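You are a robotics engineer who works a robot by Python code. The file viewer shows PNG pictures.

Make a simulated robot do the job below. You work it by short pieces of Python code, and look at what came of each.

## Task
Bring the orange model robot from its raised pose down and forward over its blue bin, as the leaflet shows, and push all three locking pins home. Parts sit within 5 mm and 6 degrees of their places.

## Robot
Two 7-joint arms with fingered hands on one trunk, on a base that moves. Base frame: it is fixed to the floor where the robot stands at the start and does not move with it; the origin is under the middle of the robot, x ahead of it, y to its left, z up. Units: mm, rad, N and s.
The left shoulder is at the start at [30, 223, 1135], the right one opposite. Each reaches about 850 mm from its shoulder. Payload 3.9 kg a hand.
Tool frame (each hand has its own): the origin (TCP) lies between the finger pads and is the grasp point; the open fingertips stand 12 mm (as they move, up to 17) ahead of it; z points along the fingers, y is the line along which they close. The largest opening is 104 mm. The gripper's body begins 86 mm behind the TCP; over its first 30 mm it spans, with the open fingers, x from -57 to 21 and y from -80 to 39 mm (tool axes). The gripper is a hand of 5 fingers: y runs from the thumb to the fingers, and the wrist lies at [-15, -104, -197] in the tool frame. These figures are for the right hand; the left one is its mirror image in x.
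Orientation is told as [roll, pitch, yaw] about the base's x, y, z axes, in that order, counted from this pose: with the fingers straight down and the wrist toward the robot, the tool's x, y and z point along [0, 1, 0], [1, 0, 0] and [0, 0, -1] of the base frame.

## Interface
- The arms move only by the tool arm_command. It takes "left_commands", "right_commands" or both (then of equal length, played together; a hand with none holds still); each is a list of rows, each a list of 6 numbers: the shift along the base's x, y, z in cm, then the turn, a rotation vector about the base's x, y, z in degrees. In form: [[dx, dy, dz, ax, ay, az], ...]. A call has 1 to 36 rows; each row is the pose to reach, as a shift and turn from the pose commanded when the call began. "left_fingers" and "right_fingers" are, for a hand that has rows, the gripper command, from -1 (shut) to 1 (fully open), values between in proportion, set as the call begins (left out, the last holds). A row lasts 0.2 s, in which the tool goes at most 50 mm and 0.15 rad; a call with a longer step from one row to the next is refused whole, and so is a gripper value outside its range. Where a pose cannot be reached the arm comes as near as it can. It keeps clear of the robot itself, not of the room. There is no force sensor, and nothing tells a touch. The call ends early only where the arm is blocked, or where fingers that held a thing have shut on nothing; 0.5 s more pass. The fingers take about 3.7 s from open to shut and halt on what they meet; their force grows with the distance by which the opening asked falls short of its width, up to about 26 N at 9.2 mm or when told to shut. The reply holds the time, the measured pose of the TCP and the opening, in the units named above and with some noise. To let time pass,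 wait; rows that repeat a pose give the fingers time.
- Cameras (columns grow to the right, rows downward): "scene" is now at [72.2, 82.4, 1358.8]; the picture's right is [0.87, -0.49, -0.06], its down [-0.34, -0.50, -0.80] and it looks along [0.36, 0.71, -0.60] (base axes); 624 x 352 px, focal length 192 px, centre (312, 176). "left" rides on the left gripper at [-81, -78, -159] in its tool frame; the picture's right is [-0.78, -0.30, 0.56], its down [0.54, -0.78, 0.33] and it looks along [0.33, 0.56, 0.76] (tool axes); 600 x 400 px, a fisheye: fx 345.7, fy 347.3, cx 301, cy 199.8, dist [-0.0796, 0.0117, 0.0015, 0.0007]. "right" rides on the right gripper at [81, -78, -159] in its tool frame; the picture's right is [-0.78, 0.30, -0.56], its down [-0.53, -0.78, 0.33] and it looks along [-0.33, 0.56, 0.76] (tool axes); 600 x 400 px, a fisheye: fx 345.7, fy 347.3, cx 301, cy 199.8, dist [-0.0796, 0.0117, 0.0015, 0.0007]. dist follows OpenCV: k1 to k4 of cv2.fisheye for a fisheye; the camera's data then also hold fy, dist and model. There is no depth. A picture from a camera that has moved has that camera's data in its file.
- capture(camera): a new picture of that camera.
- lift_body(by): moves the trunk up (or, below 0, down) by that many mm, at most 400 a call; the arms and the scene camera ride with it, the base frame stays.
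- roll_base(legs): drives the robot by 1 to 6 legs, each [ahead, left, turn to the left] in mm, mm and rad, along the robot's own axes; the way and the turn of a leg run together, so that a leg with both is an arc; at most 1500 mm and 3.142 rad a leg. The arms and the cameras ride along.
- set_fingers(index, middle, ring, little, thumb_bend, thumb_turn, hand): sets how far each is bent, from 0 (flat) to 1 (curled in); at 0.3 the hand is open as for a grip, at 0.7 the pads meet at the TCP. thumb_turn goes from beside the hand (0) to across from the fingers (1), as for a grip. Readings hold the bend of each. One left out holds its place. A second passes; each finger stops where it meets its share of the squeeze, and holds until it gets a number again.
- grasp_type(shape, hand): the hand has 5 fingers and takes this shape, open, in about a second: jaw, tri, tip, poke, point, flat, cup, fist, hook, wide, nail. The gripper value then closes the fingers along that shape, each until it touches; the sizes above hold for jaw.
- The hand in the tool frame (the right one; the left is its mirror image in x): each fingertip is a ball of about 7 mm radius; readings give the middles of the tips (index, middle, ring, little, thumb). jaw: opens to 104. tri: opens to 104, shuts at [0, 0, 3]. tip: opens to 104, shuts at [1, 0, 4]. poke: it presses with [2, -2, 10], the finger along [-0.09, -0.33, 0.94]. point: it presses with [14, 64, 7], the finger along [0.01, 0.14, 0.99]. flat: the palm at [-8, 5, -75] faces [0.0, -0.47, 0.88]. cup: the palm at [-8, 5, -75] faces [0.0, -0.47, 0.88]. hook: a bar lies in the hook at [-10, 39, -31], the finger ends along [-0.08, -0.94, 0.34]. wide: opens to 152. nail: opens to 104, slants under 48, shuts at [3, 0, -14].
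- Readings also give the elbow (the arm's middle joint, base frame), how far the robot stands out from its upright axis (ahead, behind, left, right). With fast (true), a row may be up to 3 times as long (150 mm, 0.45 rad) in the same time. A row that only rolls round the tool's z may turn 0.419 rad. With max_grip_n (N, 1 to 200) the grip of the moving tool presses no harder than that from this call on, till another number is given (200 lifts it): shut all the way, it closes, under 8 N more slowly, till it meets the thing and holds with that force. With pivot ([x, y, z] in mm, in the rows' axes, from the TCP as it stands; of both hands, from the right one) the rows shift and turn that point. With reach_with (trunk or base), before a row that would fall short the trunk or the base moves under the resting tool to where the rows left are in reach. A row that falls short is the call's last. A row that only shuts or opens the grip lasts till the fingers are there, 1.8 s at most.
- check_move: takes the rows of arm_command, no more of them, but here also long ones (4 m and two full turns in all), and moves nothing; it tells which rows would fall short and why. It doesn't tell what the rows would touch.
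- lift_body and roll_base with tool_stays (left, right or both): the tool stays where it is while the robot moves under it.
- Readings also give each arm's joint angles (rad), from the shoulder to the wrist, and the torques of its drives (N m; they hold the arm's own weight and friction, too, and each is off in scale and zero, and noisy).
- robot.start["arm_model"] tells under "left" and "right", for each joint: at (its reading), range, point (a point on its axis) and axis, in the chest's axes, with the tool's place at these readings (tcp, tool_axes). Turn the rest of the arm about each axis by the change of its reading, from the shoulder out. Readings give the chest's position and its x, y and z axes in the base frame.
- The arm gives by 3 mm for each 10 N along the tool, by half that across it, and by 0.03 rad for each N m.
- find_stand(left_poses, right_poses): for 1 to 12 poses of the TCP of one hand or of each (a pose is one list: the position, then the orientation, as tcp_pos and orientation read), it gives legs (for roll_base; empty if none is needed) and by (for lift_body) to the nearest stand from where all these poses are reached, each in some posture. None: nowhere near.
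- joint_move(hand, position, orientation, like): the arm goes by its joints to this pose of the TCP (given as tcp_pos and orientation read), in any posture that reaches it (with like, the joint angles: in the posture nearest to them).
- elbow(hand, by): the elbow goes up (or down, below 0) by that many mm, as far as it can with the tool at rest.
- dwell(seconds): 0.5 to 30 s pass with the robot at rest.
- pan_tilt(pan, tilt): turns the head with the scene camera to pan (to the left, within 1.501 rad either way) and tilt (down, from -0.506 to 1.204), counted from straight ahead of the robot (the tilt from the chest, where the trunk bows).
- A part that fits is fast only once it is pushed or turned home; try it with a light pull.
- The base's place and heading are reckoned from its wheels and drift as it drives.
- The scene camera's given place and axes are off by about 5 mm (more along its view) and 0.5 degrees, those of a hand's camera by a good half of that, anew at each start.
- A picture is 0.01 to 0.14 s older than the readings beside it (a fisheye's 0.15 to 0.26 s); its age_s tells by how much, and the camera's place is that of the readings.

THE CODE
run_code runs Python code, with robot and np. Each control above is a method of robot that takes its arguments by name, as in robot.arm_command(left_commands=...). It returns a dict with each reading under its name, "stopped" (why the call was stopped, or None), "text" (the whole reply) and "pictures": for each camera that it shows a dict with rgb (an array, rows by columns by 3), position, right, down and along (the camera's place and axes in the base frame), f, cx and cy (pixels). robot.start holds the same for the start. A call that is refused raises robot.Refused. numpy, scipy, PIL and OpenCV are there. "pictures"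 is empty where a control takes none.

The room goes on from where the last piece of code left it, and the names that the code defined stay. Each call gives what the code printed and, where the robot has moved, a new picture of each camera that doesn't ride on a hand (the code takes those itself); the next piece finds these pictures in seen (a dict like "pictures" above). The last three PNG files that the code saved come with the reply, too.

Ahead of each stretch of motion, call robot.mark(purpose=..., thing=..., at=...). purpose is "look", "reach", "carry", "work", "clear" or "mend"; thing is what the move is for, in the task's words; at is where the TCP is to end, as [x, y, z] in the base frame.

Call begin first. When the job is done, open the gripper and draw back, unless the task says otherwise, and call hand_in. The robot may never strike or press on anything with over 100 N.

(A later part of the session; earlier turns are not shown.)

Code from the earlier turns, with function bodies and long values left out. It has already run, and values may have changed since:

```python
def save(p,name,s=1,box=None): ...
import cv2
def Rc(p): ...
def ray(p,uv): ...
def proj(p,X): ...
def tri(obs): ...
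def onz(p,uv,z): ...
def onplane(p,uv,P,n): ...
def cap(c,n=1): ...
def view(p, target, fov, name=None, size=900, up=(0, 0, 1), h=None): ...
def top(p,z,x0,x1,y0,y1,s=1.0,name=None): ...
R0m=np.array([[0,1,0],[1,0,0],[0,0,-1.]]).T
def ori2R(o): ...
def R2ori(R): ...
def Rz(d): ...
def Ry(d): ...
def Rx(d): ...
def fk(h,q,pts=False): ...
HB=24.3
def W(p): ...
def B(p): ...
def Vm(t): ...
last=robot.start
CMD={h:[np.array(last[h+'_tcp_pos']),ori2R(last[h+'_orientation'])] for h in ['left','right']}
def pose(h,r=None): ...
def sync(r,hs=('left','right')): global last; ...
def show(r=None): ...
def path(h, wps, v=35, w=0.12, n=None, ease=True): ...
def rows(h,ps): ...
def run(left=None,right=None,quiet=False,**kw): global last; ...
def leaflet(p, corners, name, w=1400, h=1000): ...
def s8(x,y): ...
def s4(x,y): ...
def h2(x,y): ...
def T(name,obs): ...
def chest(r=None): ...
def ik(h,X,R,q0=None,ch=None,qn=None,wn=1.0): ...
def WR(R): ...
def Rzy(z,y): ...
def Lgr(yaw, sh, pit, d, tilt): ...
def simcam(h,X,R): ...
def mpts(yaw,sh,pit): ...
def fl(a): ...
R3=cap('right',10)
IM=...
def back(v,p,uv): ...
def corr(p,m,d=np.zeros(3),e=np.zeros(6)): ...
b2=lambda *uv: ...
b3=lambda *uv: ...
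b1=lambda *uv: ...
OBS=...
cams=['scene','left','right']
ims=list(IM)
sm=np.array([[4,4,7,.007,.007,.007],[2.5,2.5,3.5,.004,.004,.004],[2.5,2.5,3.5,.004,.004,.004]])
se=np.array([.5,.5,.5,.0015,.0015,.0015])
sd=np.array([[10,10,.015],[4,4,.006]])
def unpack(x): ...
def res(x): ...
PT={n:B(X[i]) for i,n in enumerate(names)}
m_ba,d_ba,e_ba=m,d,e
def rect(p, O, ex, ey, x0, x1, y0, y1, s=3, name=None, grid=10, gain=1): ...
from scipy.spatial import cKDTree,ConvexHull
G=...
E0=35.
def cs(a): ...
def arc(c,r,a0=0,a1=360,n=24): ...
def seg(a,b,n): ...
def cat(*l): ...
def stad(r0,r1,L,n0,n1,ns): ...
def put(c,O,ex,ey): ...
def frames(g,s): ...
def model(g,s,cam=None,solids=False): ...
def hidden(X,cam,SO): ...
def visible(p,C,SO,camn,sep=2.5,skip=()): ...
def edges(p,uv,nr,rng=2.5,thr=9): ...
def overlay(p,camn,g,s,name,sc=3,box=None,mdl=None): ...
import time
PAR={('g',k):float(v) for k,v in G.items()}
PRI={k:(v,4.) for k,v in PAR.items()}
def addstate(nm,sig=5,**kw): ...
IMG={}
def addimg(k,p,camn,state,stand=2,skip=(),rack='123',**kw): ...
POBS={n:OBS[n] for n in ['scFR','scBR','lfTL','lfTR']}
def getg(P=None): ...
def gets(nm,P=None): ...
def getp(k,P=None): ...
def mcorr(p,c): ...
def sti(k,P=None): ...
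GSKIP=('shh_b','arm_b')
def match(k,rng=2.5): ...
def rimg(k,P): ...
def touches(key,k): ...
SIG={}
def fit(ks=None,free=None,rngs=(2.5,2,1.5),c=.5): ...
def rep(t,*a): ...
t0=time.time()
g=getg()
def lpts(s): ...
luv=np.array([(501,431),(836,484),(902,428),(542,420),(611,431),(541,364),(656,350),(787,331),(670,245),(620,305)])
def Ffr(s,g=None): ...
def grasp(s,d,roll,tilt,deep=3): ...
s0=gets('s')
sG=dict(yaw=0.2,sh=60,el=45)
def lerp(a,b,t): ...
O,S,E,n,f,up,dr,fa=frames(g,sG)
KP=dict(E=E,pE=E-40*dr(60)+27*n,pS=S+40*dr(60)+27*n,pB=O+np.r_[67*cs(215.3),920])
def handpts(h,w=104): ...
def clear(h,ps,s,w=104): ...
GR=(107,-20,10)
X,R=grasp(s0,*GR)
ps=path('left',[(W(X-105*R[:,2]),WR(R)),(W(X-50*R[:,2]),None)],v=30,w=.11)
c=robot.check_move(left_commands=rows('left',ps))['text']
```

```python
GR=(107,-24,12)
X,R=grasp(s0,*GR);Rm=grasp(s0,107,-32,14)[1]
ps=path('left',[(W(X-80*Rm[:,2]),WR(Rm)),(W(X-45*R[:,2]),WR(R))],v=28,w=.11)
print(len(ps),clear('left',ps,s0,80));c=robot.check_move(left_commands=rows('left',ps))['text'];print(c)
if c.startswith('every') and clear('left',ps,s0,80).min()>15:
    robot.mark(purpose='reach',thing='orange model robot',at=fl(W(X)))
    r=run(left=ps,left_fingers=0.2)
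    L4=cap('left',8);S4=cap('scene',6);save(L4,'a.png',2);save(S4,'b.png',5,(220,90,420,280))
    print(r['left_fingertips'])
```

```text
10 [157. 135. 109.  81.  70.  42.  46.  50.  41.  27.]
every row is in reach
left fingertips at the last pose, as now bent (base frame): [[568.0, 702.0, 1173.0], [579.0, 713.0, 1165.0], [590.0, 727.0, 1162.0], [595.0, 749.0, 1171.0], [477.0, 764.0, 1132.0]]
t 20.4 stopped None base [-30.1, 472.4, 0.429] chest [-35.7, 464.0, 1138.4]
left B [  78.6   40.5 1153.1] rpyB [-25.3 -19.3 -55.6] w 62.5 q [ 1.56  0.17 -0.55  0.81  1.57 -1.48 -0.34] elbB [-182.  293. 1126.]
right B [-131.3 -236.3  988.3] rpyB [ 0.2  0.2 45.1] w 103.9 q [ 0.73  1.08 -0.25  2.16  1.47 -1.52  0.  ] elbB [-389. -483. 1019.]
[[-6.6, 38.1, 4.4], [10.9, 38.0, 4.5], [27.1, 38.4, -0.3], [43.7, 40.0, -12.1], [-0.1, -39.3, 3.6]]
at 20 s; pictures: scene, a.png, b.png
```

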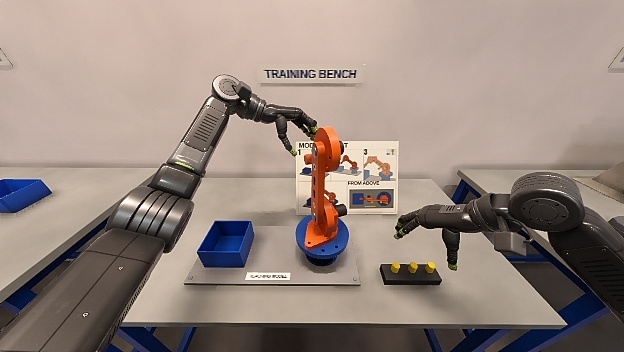

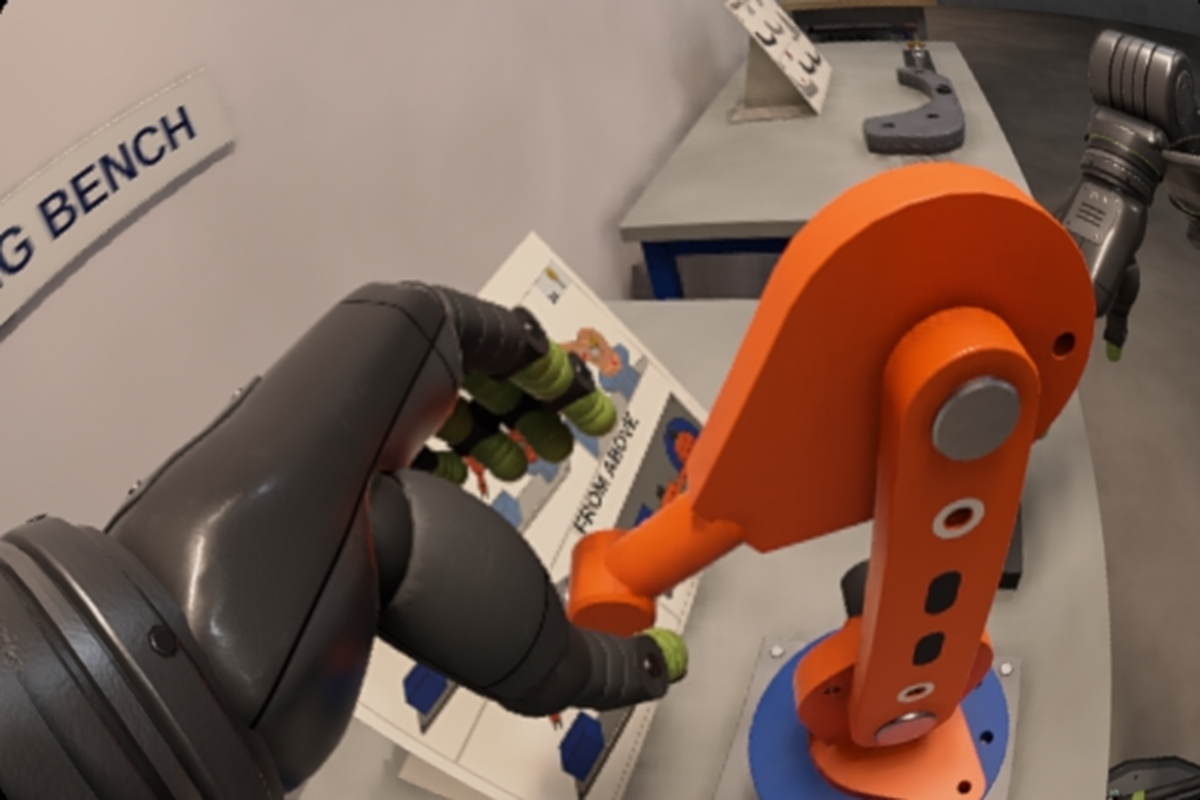

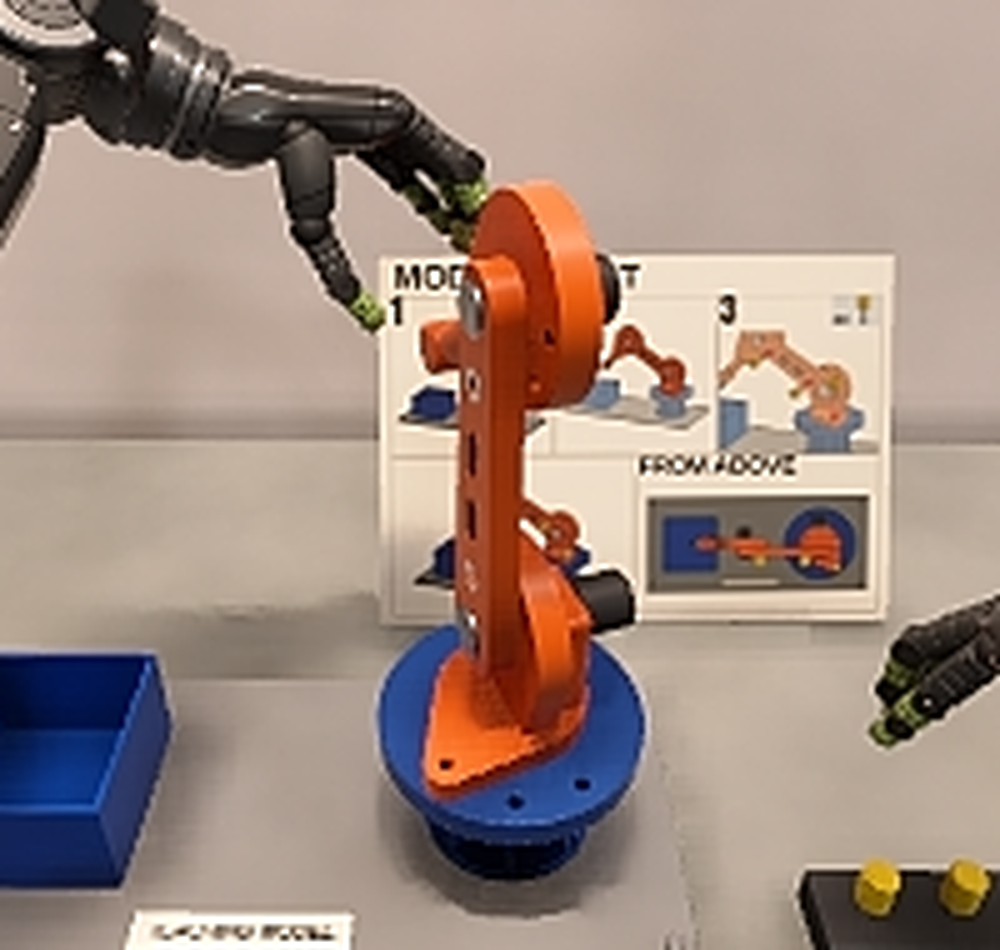

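```python
def handmask(p,h):
    m=np.zeros((400,600),np.uint8)
    cv2.fillPoly(m,[np.array([(0,525),(100,510),(340,275),(420,272),(540,300),(625,400),(690,520),(700,660),(670,705),(520,725),(390,645),(340,760),(280,800),(0,800)])//2],1)
    p['mask']=m if h=='left' else m[:,::-1].copy();return p
addimg('L4',handmask(L4,'left'),'left','s')
overlay(getp('L4'),'left',getg(),gets('s'),'a.png',2.2)
fit(rngs=(3,2,1.5));rep('g');rep('s');rep('m');rep('e','L4')
overlay(getp('L4'),'left',getg(),gets('s'),'b.png',2.5)
Xh,Rh=pose('left');print(2*proj(getp('L4'),Xh+np.array(last['left_fingertips'])@Rh.T))
```

```text
{'S0': (0, 0.0), 'L0': (195, 0.18), 'R0': (78, 0.19), 'S1': (426, 0.17), 'L1': (92, 0.19), 'R1': (341, 0.2), 'L2': (557, 0.2), 'R2': (259, 0.2), 'S3': (466, 0.19), 'L3': (517, 0.19), 'R3': (246, 0.22), 'L4': (375, 0.28)}
cu=-12.26(0.78), cv=-9.37(0.74), zb=902.22(0.99), Rb=81.76(0.19), tb=17.16(0.26), rh=66.96(0.19), a1=180.40(0.22), a2=215.45(0.23), rho=3.87(0.07), zt=919.27(0.97), at=215.20(0.17), Rt=46.19(0.17), rt=13.29(0.18), zs=976.90(0.94), Lu=200.45(0.46), rp=40.11(0.15), nd1=7.41(0.21), nd0=-12.36(0.21), na1=26.37(0.22), ra0=26.65(0.25), ra1=20.48(0.16), Rd=51.52(0.13), rcS=16.04(0.26), rcE=13.14(0.13), nc=29.07(0.29), rr=8.67(0.09), eh1=42.29(0.87), eh2=90.68(0.38), shh=59.87(1.07), lp=84.79(3.61), wp=16.65(1.73), rrod=11.89(0.17), lw=142.57(0.72), rw=15.20(0.24), nw=12.47(0.65), nrod=-1.60(0.57), pu0=-122.00(4.00), pu1=96.00(4.00), pv0=-120.00(4.00), pv1=388.00(4.00), pz=809.91(1.23), pa=0.21(0.21), bu0=-73.57(1.18), bu1=49.31(1.31), bv0=229.61(0.91), bv1=352.64(1.14), bz=883.82(1.15), tu=-222.00(4.00), tz=802.00(4.00), p1u=-91.79(0.84), p1v=-220.66(0.79), p2u=-91.63(0.87), p2v=-270.65(0.85), p3u=-91.27(0.93), p3v=-320.93(0.94), pzt=856.79(1.15), pr=9.76(0.06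), ph=23.09(0.30), rho2=4.58(0.13)
s.yaw=-69.94(0.14), s.sh=0.07(0.09), s.el=0.15(0.09)
scene.0=0.67(0.27), scene.1=0.73(0.43), scene.2=-0.85(0.18), scene.3=0.12(0.40), scene.4=-0.11(0.27), scene.5=0.76(0.23), left.0=1.50(0.43), left.1=0.24(0.33), left.2=0.26(0.25), left.3=2.07(0.33), left.4=1.34(0.35), left.5=1.21(0.33), right.0=-0.20(0.42), right.1=-0.39(0.40), right.2=-0.75(0.26), right.3=0.72(0.46), right.4=0.15(0.44), right.5=-0.13(0.41)
L4.0=1.43(0.83), L4.1=-0.94(0.84), L4.2=0.33(0.81), L4.3=-0.86(0.74), L4.4=0.26(0.80), L4.5=0.11(0.75)
[[592.302 406.935]
 [550.378 435.955]
 [504.025 455.776]
 [443.443 466.565]
 [653.62  648.72 ]]
at 20 s; pictures: a.png, b.png
```

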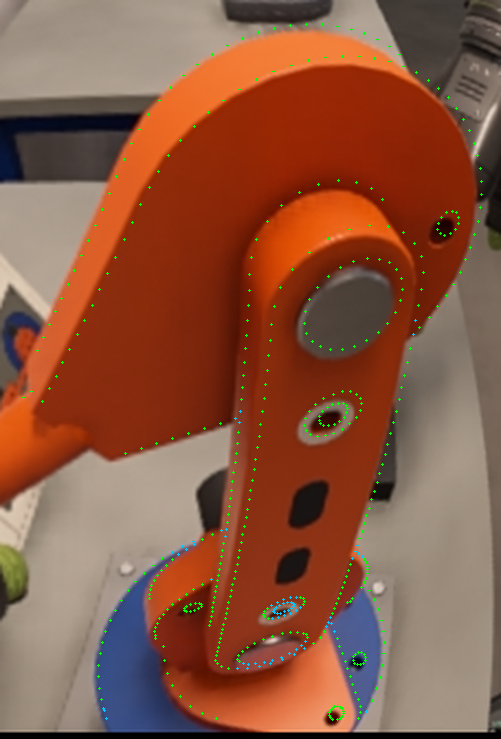

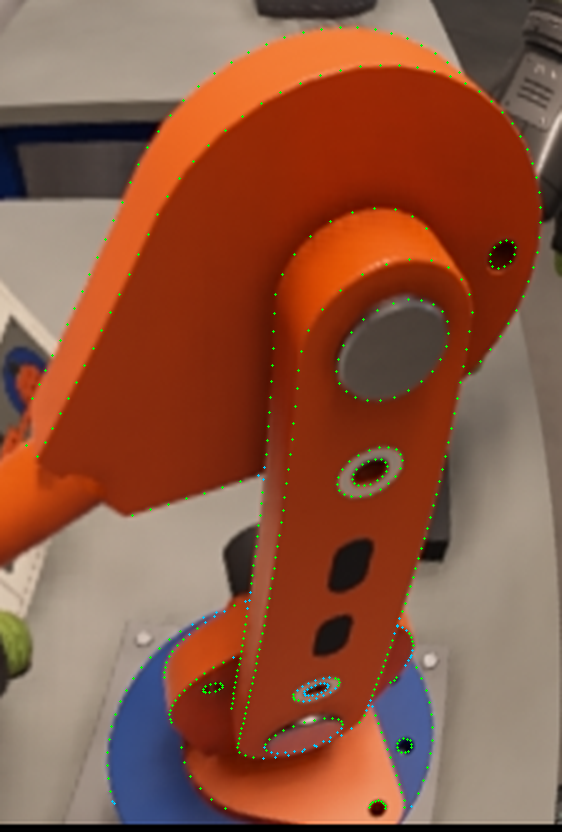

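```python
s0=gets('s');X,R=grasp(s0,*GR,deep=4)
r=run(left=path('left',[(W(X),WR(R))],v=12),left_fingers=-0.1)
robot.mark(purpose='work',thing='orange model robot',at=fl(W(X)))
r=run(left=[tuple(CMD['left'])],left_fingers=-1)
print(r['left_fingertips'],r['left_joint torques'])
L5=cap('left',8);save(L5,'a.png',2)
```

```text
t 22.4 stopped None base [-30.1, 472.4, 0.429] chest [-35.9, 464.2, 1138.4]
left B [  71.3   17.9 1114.1] rpyB [-25.3 -19.4 -55.5] w 47.2 q [ 1.45  0.16 -0.56  0.94  1.53 -1.42 -0.3 ] elbB [-185.  291. 1085.]
right B [-131.3 -236.2  988.3] rpyB [ 0.2  0.2 45.1] w 103.9 q [ 0.73  1.08 -0.25  2.16  1.47 -1.52  0.  ] elbB [-389. -483. 1019.]
t 24.9 stopped None base [-30.2, 472.4, 0.429] chest [-35.9, 463.9, 1138.4]
left B [  71.2   16.8 1112.1] rpyB [-25.2 -19.5 -55.8] w 19.4 q [ 1.44  0.16 -0.56  0.95  1.53 -1.42 -0.3 ] elbB [-188.  293. 1086.]
right B [-131.4 -236.5  988.3] rpyB [ 0.2  0.2 45.1] w 103.9 q [ 0.73  1.07 -0.25  2.16  1.47 -1.52  0.  ] elbB [-389. -483. 1019.]
[[-6.4, 15.3, 3.7], [9.2, 19.6, 3.1], [28.5, 24.3, 0.8], [44.4, 15.6, -12.9], [-0.4, -13.1, 2.0]] [29.64, 0.93, 4.92, 3.39, 0.89, 1.19, 0.19]
at 25 s; pictures: scene, a.png
```

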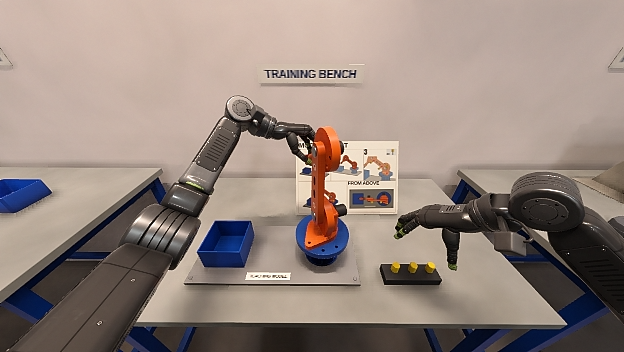

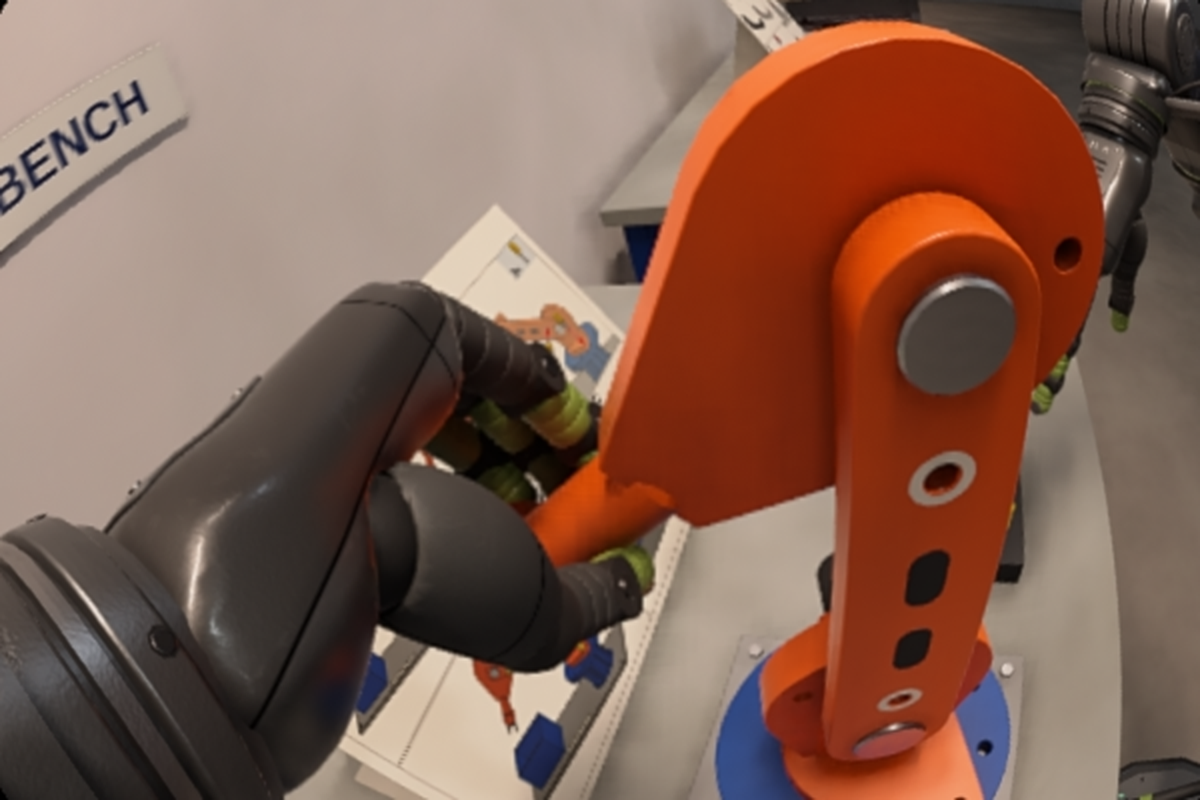

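```python
def track(nm,init,pics,rngs=(5,3,2,1.5),sig=5,skip=(),rack='123'):
    addstate(nm,sig=sig,**init);ks=[]
    for k,(p,c) in pics.items(): addimg(k,p,c,nm,skip=skip,rack=rack);ks.append(k)
    fit(ks,lambda k:k[0] in 'se',rngs);rep('s',nm);return gets(nm)
S5=cap('scene',4)
s1=track('a',s0,{'L5':(handmask(L5,'left'),'left'),'S5':(S5,'scene')})
def rel(s,XR=None):
    X,R=XR or pose('left');E,F=Ffr(s);return F.T@(B(X)-E),F.T@Rz(-HB)@R
def carry(s,rl): E,F=Ffr(s);return W(E+F@rl[0]),WR(F@rl[1])
RL=rel(s1,CMD['left']);print(RL[0],rel(s1)[0])
sG=dict(yaw=0.2,sh=60,el=45)
full=[carry(lerp(s1,sG,t),RL) for t in np.linspace(0,1,25)[1:]]
c=robot.check_move(left_commands=rows('left',full))['text'];print(c)
if c.startswith('every'):
    robot.mark(purpose='work',thing='orange model robot',at=fl(full[-1][0]))
    r=run(left=[carry(lerp(s1,sG,t),RL) for t in [.015,.04,.075,.115,.155,.195,.235,.27,.3]])
    print(r['left_fingertips'],r['left_joint torques'])
    L6=cap('left',6);S6=cap('scene',4);R6=cap('right',6)
    s2=track('b',lerp(s1,sG,.29),{'L6':(handmask(L6,'left'),'left'),'S6':(S6,'scene'),'R6':(R6,'right')},rngs=(8,6,4,2,1.5));print(lerp(s1,sG,.3),rel(s2)[0])
    overlay(getp('L6'),'left',getg(),s2,'a.png',2,(0,0,600,400))
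```

```text
{'L5': (350, 0.37), 'S5': (462, 0.2)}
a.yaw=-69.93(0.14), a.sh=0.18(0.07), a.el=0.04(0.14)
[107.518   3.81    3.368] [108.493   4.075   3.413]
every row is in reach
left fingertips at the last pose, as now bent (base frame): [[381.0, 880.0, 997.0], [377.0, 893.0, 989.0], [372.0, 910.0, 982.0], [351.0, 919.0, 979.0], [358.0, 866.0, 988.0]]
t 27.2 stopped None base [-30.1, 472.4, 0.429] chest [-34.6, 464.3, 1138.6]
left B [  96.5   79.1 1094.7] rpyB [-29.6 -18.5 -33.5] w 17.4 q [ 1.32  0.34 -0.56  1.19  1.4  -1.25  0.04] elbB [-206.  348. 1055.]
right B [-131.6 -236.2  988.3] rpyB [ 0.2  0.2 45.1] w 103.9 q [ 0.73  1.07 -0.25  2.15  1.47 -1.52  0.  ] elbB [-387. -482. 1020.]
[[-6.4, 15.3, 3.7], [10.5, 20.2, 3.3], [26.7, 25.1, 0.1], [43.6, 13.1, -12.3], [-0.4, -13.1, 2.0]] [27.46, 2.81, 5.3, 2.25, -0.49, 1.25, 0.18]
{'L6': (462, 0.4), 'S6': (512, 0.23), 'R6': (267, 0.26)}
b.yaw=-49.26(0.10), b.sh=17.27(0.07), b.el=12.67(0.14)
{'yaw': np.float64(-48.89201692886926), 'sh': np.float64(18.125374853387587), 'el': np.float64(13.525176305268365)} [109.053   3.931   5.311]
at 27 s; pictures: scene, a.png
```

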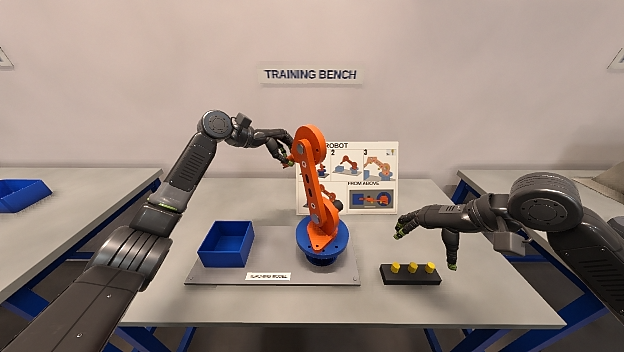

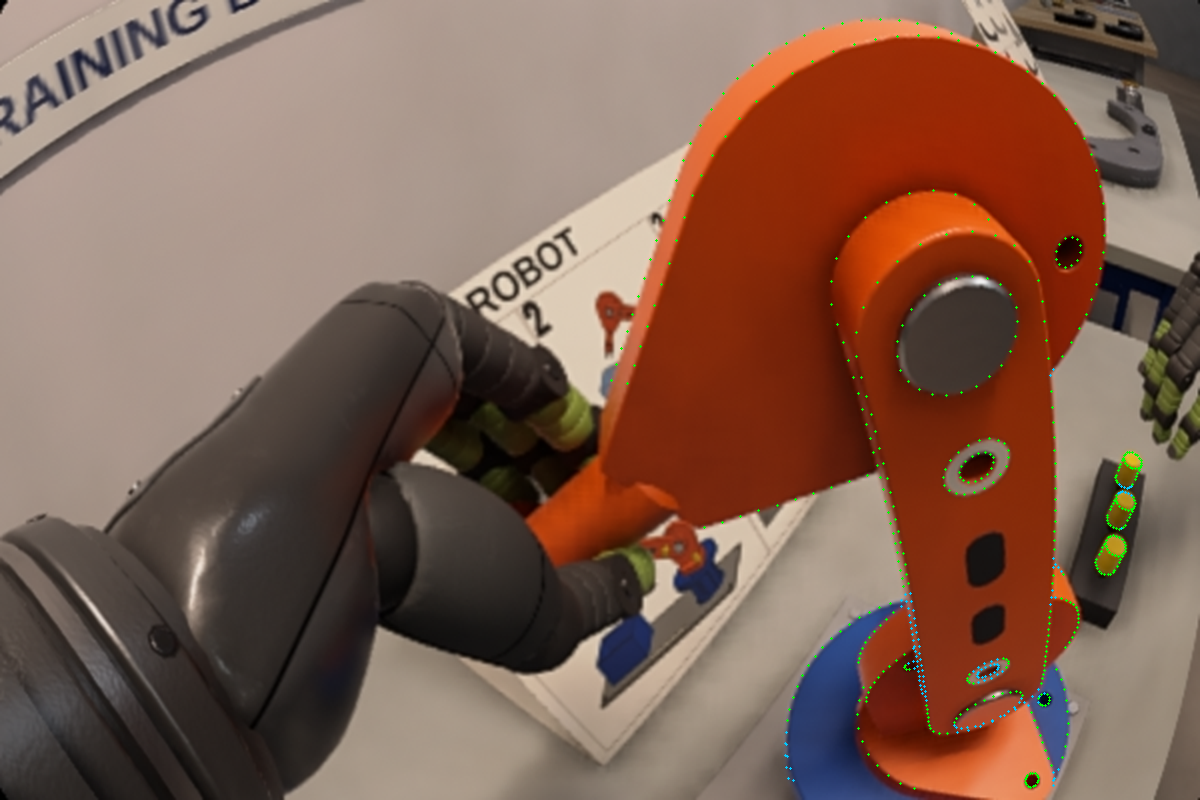

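```python
ts=np.linspace(0,1,19)[1:];ts=.3+.69*(ts-.45*np.sin(2*np.pi*ts)/(2*np.pi))
r=run(left=[carry(lerp(s1,sG,t),RL) for t in ts])
print(r['left_fingertips'],r['left_joint torques'])
L7=cap('left',8);S7=cap('scene',6);R7=cap('right',8)
s3=track('c',lerp(s1,sG,.98),{'L7':(handmask(L7,'left'),'left'),'S7':(S7,'scene'),'R7':(R7,'right')},rngs=(8,6,4,2,1.5));print(lerp(s1,sG,.99),rel(s3)[0])
overlay(getp('L7'),'left',getg(),s3,'a.png',2,(0,0,600,400));overlay(getp('R7'),'right',getg(),s3,'b.png',4,(150,0,420,200));overlay(getp('S7'),'scene',getg(),s3,'c.png',5)
```

```text
t 31.1 stopped None base [-30.1, 472.4, 0.429] chest [-35.1, 464.2, 1138.3]
left B [ -5.5 227.7 994.8] rpyB [-39.8 -15.8  18. ] w 16.7 q [ 0.58  0.82 -0.32  2.15  0.66 -1.12  1.19] elbB [-382.  486.  944.]
right B [-131.8 -236.5  988.4] rpyB [ 0.2  0.2 45.1] w 103.9 q [ 0.73  1.07 -0.25  2.15  1.47 -1.52  0.  ] elbB [-389. -483. 1024.]
[[-6.4, 15.3, 3.7], [9.1, 18.7, 2.7], [26.7, 25.1, 0.1], [44.6, 14.1, -11.3], [-1.3, -12.9, 2.2]] [16.2, 6.45, 6.55, 0.21, -1.64, 0.3, 0.14]
{'L7': (301, 0.29), 'S7': (475, 0.21), 'R7': (286, 0.26)}
c.yaw=-0.43(0.08), c.sh=58.95(0.07), c.el=44.77(0.15)
{'yaw': np.float64(-0.501314527555266), 'sh': np.float64(59.40179106933411), 'el': np.float64(44.55035966150383)} [107.46    5.019   6.376]
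at 31 s; pictures: scene, a.png, b.png, c.png
```

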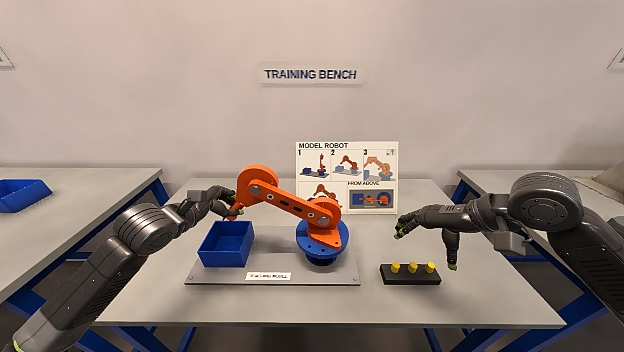

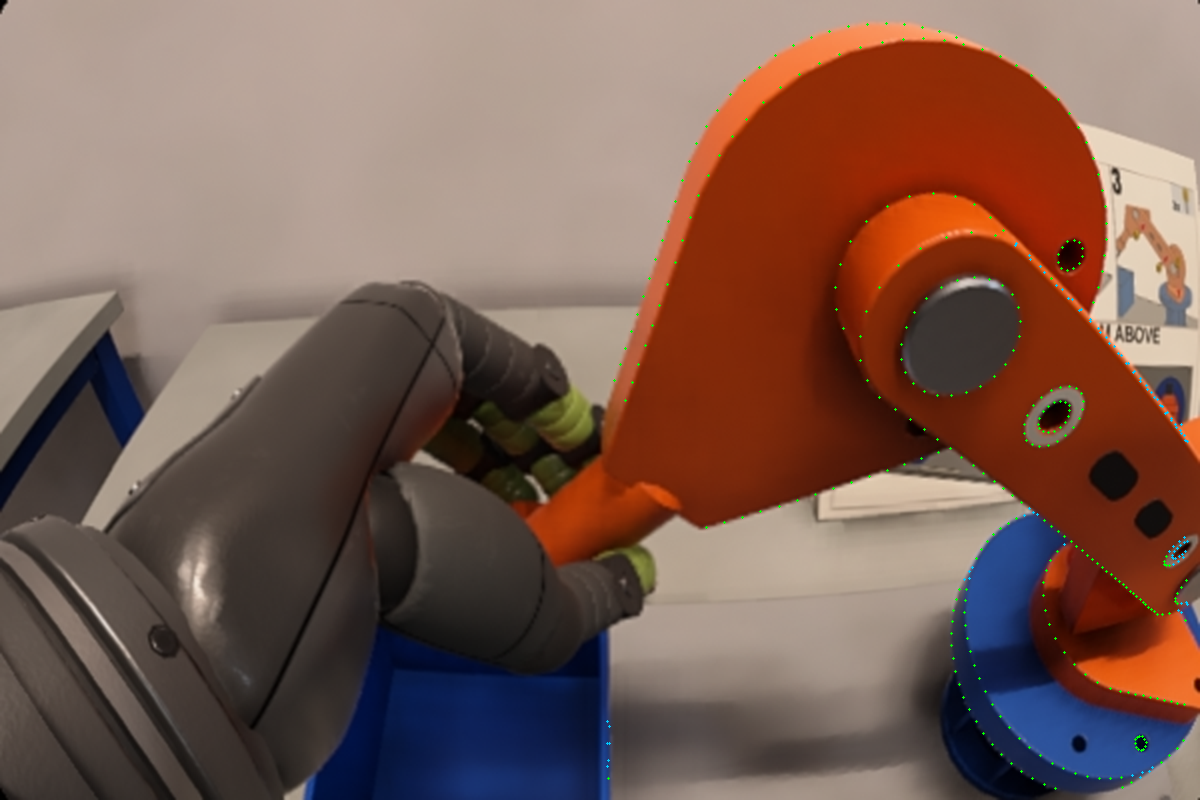

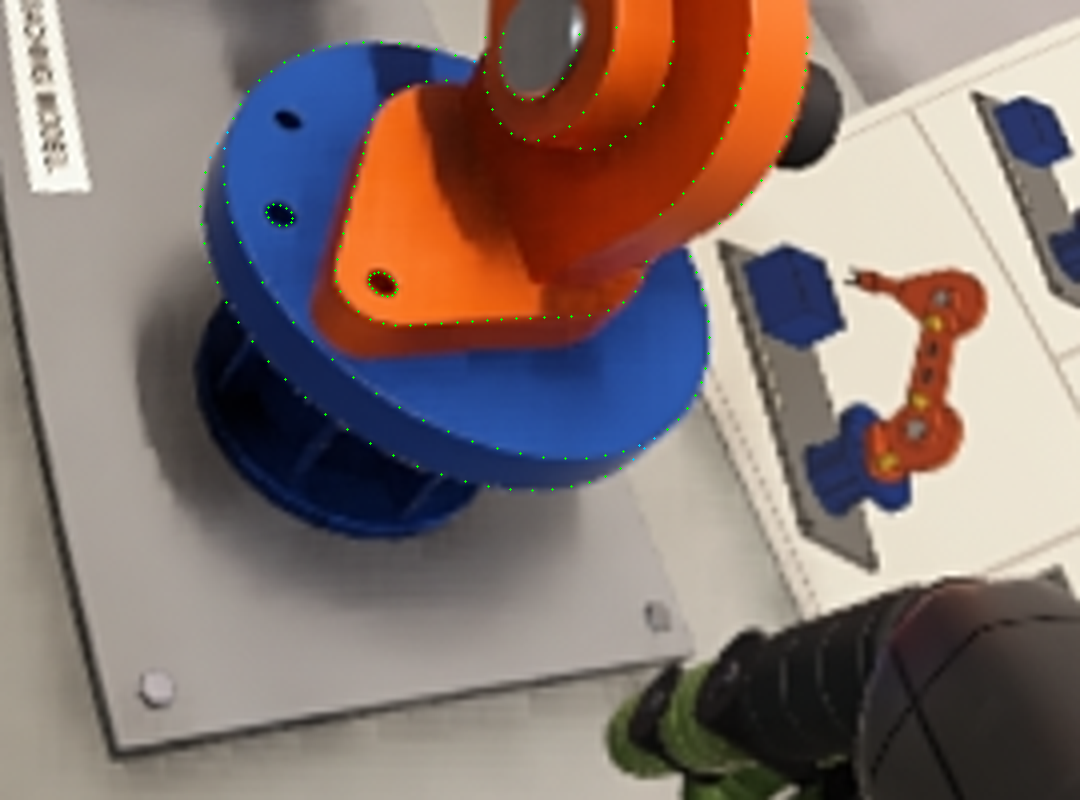

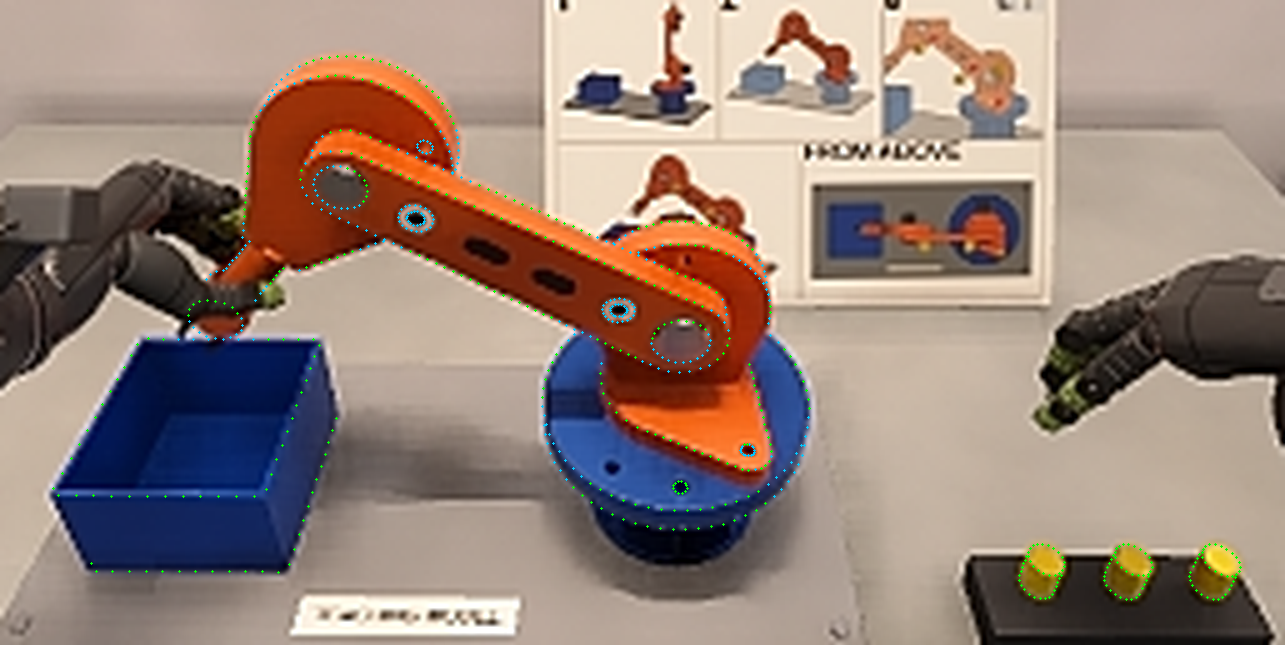

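```python
model0=model
def model(g,s,cam=None,solids=False):
    o=model0(g,s,cam,solids);C=o[0] if solids else o
    O,S,E,n,f,up,dr,fa=frames(g,s)
    C['h0']=put(arc(g['rh']*cs(g['a0']),g['rho'],n=12),O+g['zb']*up,[1,0,0],[0,1,0])
    C['sh0']=put(arc(g['rp']*cs(g['sh0']),g['rho'],n=12),S+g['nd1']*n,up,f)
    C['eh0']=put(arc(g['rp']*cs(90-E0+g['eh0']),g['rho'],n=12),E+g['nd1']*n,dr(fa),dr(fa+90))
    return o
for k,v in dict(a0=145.3,sh0=0,eh0=0).items(): PAR[('g',k)]=v;PRI[('g',k)]=(v,2)
for k in ['S5','S6','S7','L5','L6','L7']: IMG[k]['skip']=('wr*','rod*')
PAR[('g','eh1')]=45
fit(rngs=(2,1.5,1.5));rep('g');rep('s');rep('m');print({k:np.round([PAR[('e',k,j)] for j in range(6)],1) for k in IMG})
```

```text
{'S0': (0, 0.0), 'L0': (193, 0.23), 'R0': (78, 0.21), 'S1': (424, 0.18), 'L1': (91, 0.22), 'R1': (340, 0.21), 'L2': (546, 0.23), 'R2': (259, 0.2), 'S3': (468, 0.21), 'L3': (511, 0.22), 'R3': (250, 0.22), 'L4': (376, 0.29), 'L5': (346, 0.27), 'S5': (444, 0.18), 'L6': (462, 0.29), 'S6': (480, 0.21), 'R6': (266, 0.23), 'L7': (313, 0.23), 'S7': (469, 0.19), 'R7': (297, 0.24)}
cu=-11.52(0.50), cv=-9.94(0.52), zb=902.60(0.88), Rb=81.71(0.15), tb=17.27(0.19), rh=66.97(0.15), a1=180.34(0.17), a2=215.38(0.18), rho=4.01(0.05), zt=919.60(0.87), at=215.00(0.12), Rt=46.16(0.13), rt=13.21(0.12), zs=977.44(0.83), Lu=200.16(0.37), rp=39.96(0.11), nd1=7.52(0.15), nd0=-12.43(0.15), na1=26.52(0.15), ra0=26.75(0.15), ra1=20.31(0.08), Rd=51.41(0.11), rcS=15.88(0.19), rcE=12.98(0.06), nc=29.10(0.18), rr=8.59(0.05), eh1=46.23(0.80), eh2=90.78(0.21), shh=60.32(0.91), lp=84.71(3.61), wp=16.48(1.73), rrod=11.88(0.17), lw=142.30(0.67), rw=15.26(0.24), nw=12.63(0.62), nrod=-1.70(0.63), pu0=-122.00(4.00), pu1=96.00(4.00), pv0=-120.00(4.00), pv1=388.00(4.00), pz=809.18(1.10), pa=0.18(0.19),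 bu0=-72.62(1.04), bu1=47.00(1.18), bv0=229.84(0.65), bv1=350.49(0.86), bz=886.63(1.03), tu=-222.00(4.00), tz=802.00(4.00), p1u=-90.90(0.61), p1v=-221.05(0.62), p2u=-90.68(0.64), p2v=-271.16(0.69), p3u=-90.43(0.70), p3v=-321.42(0.76), pzt=856.68(1.01), pr=9.84(0.05), ph=22.89(0.23), rho2=4.85(0.07), a0=145.38(0.30), sh0=0.00(2.00), eh0=0.49(1.12)
s.yaw=-69.91(0.12), s.sh=0.16(0.07), s.el=0.21(0.08), a.yaw=-69.92(0.16), a.sh=0.24(0.09), a.el=0.04(0.16), b.yaw=-49.40(0.13), b.sh=17.37(0.09), b.el=12.72(0.17), c.yaw=-0.69(0.12), c.sh=59.06(0.09), c.el=44.88(0.17)
scene.0=0.90(0.21), scene.1=0.28(0.31), scene.2=-0.76(0.14), scene.3=0.49(0.29), scene.4=-0.07(0.22), scene.5=0.68(0.16), left.0=1.04(0.26), left.1=-0.51(0.26), left.2=0.55(0.21), left.3=2.56(0.23), left.4=0.67(0.31), left.5=1.05(0.27), right.0=0.07(0.33), right.1=-0.11(0.32), right.2=-0.65(0.22), right.3=0.72(0.38), right.4=0.11(0.35), right.5=-0.24(0.33)
{'S0': array([0., 0., 0., 0., 0., 0.]), 'L0': array([-0.4,  0. , -1.3, -0.6,  0.5,  0.4]), 'R0': array([ 0.3, -0.6,  0.1, -0.5, -0.4, -0.8]), 'S1': array([-0.5, -0.2,  0.5, -0.7,  0.2, -0.1]), 'L1': array([ 0. , -0.7, -0.5, -1. , -0.6,  0.5]), 'R1': array([-0.7, -0.3, -1.2, -0.4,  0.4, -0.1]), 'L2': array([ 1.6,  0.9,  1.1,  1. ,  0.4, -0.2]), 'R2': array([ 0.3, -0.5, -0.2, -0.6, -0.1,  0.3]), 'S3': array([-0.1,  0.2,  0. ,  0.2, -0. ,  0.5]), 'L3': array([-1.4,  1.7,  0.4,  2.2,  0.6, -0.4]), 'R3': array([ 0.5, -0.3,  0.4,  0.2, -0.1, -0.3]), 'L4': array([ 2. ,  1.1,  0.6, -1.2,  0.9, -0. ]), 'L5': array([ 1.1,  0.9,  0.9,  0. ,  0.2, -0.5]), 'S5': array([-0.3,  0.1, -0.3,  0.2, -0.1,  0.3]), 'L6': array([-0.2, -3.1, -0.1,  1.2, -1.8, -0.5]), 'S6': array([ 0.7,  0.2,  0.1,  0.2, -0.1, -0.5]), 'R6': array([-0.2,  0.9,  0.3,  0.8,  0.1,  0.4]), 'L7': array([-2.5,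 -1. , -1.1, -0.6,  0.1,  1.1]), 'S7': array([ 0.4, -0.2, -0.3,  0.3,  0.1, -0. ]), 'R7': array([-0.2,  0.7,  0.5,  0.7,  0.2,  0.4])}
at 31 s; pictures: none, as the robot has not moved
```

```python
g=getg();s3=gets('c');sT=dict(yaw=.25,sh=60.16,el=45.3)
def holes(s,g=None):
    g=g or getg();O,S,E,n,f,up,dr,fa=frames(g,s)
    return dict(B=(O+np.r_[g['rh']*cs(g['at']+s['yaw']),g['zt']],-up),S=(S+g['rp']*dr(s['sh'])+g['na1']*n,-n),E=(E-g['rp']*dr(s['sh'])+g['na1']*n,-n))
H=holes(sT);print(H)
Rg=Rz(0)@R0m;Pg=np.array([g['p1u'],g['p1v'],g['pzt']-6.5])-Rg@[-2.5,1,0]
Rb_=Rz(-45)@R0m
ps=path('right',[(W(Pg+[0,0,50]),WR(Rg)),(W(Pg),None),(W(Pg+[0,0,60]),None),(W(H['B'][0]+[0,0,70]),WR(Rb_)),(W(H['B'][0]+[0,0,16]),None)])
print(len(ps),robot.check_move(right_commands=rows('right',ps))['text'])
print(ik('right',*ps[-1],q0=last['right_joint angles']))
print(clear('right',ps,sT,20))
```

```text
{'B': (array([-66.207, -48.594, 919.604]), array([-0., -0., -1.])), 'S': (array([-38.186,  24.602, 997.32 ]), array([1.   , 0.004, 0.   ])), 'E': (array([ -38.641,  128.909, 1057.154]), array([1.   , 0.004, 0.   ]))}
18 every row is in reach
right fingertips at the last pose, as now bent (base frame): [[484.0, 581.0, 933.0], [479.0, 565.0, 932.0], [473.0, 549.0, 936.0], [466.0, 536.0, 955.0], [373.0, 617.0, 934.0]]
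(array([ 1.671,  0.322, -1.614,  1.842,  1.089, -1.957,  2.22 ]), np.float64(0.021479268552837532), array([[-502.184, -134.532, 1135.529],
       [-501.681, -204.031, 1135.339],
       [-408.258, -234.437, 1137.958],
       [-184.077, -286.548, 1143.553],
       [-159.836, -190.842, 1140.375],
       [-150.718,   14.513, 1132.839],
       [-127.25 ,   -8.837, 1088.913]]))
[121. 119. 117. 115. 115. 115. 116. 113. 114. 108.  83.  58.  41.  31.  19.  11.   6.   3.]
at 31 s; pictures: scene
```

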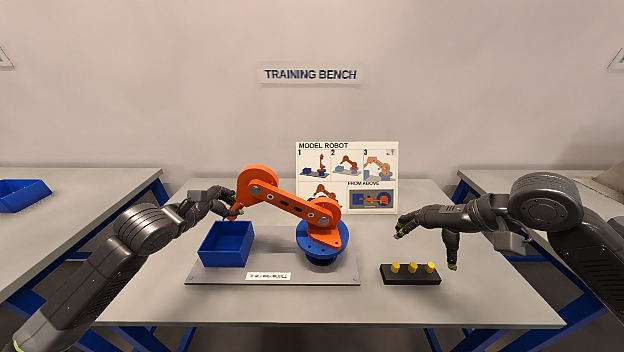

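```python
def nudge(sa,sb,n=2):
    rl=rel(sa,CMD['left']);return [carry(lerp(sa,sb,t),rl) for t in np.arange(1,n+1)/n]
ps=nudge(s3,sT,3)
robot.mark(purpose='work',thing='orange model robot',at=fl(ps[-1][0]))
r=run(left=ps,quiet=True)
robot.mark(purpose='reach',thing='first locking pin',at=fl(W(Pg)))
last=robot.grasp_type(shape='tri',hand='right')
r=run(right=path('right',[(W(Pg+[0,0,45]),WR(Rg))],v=25,w=.11),right_fingers=-0.05)
print(r['right_fingertips'])
L8=cap('left',8);S8=cap('scene',6);R8=cap('right',8)
s4_=track('d',sT,{'L8':(handmask(L8,'left'),'left'),'S8':(S8,'scene'),'R8':(handmask(R8,'right'),'right')},skip=('wr*','rod*'))
overlay(getp('R8'),'right',getg(),s4_,'a.png',2,(0,0,600,400));save(S8,'b.png',5,(280,150,500,320))
```

```text
t 35.3 stopped None base [-30.1, 472.4, 0.429] chest [-35.9, 464.3, 1138.9]
left B [-10.2 229.6 990.1] rpyB [-40.5 -15.4  19. ] w 16.1 q [ 0.56  0.82 -0.31  2.17  0.64 -1.12  1.22] elbB [-386.  483.  940.]
right B [ -90.8 -221.2  894.8] rpyB [ 0.2 -0.4 -0.2] w 49.0 q [ 0.63  0.88 -0.5   2.24  0.68 -1.62  0.81] elbB [-371. -444.  964.]
[[9.7, 31.8, 5.0], [-9.1, 31.4, 4.3], [-25.1, -6.4, -55.6], [-37.8, -6.9, -60.8], [-0.1, -31.9, 3.3]]
{'L8': (316, 0.21), 'S8': (459, 0.17), 'R8': (130, 0.54)}
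d.yaw=0.25(0.07), d.sh=60.53(0.07), d.el=45.49(0.14)
at 35 s; pictures: scene, a.png, b.png
```

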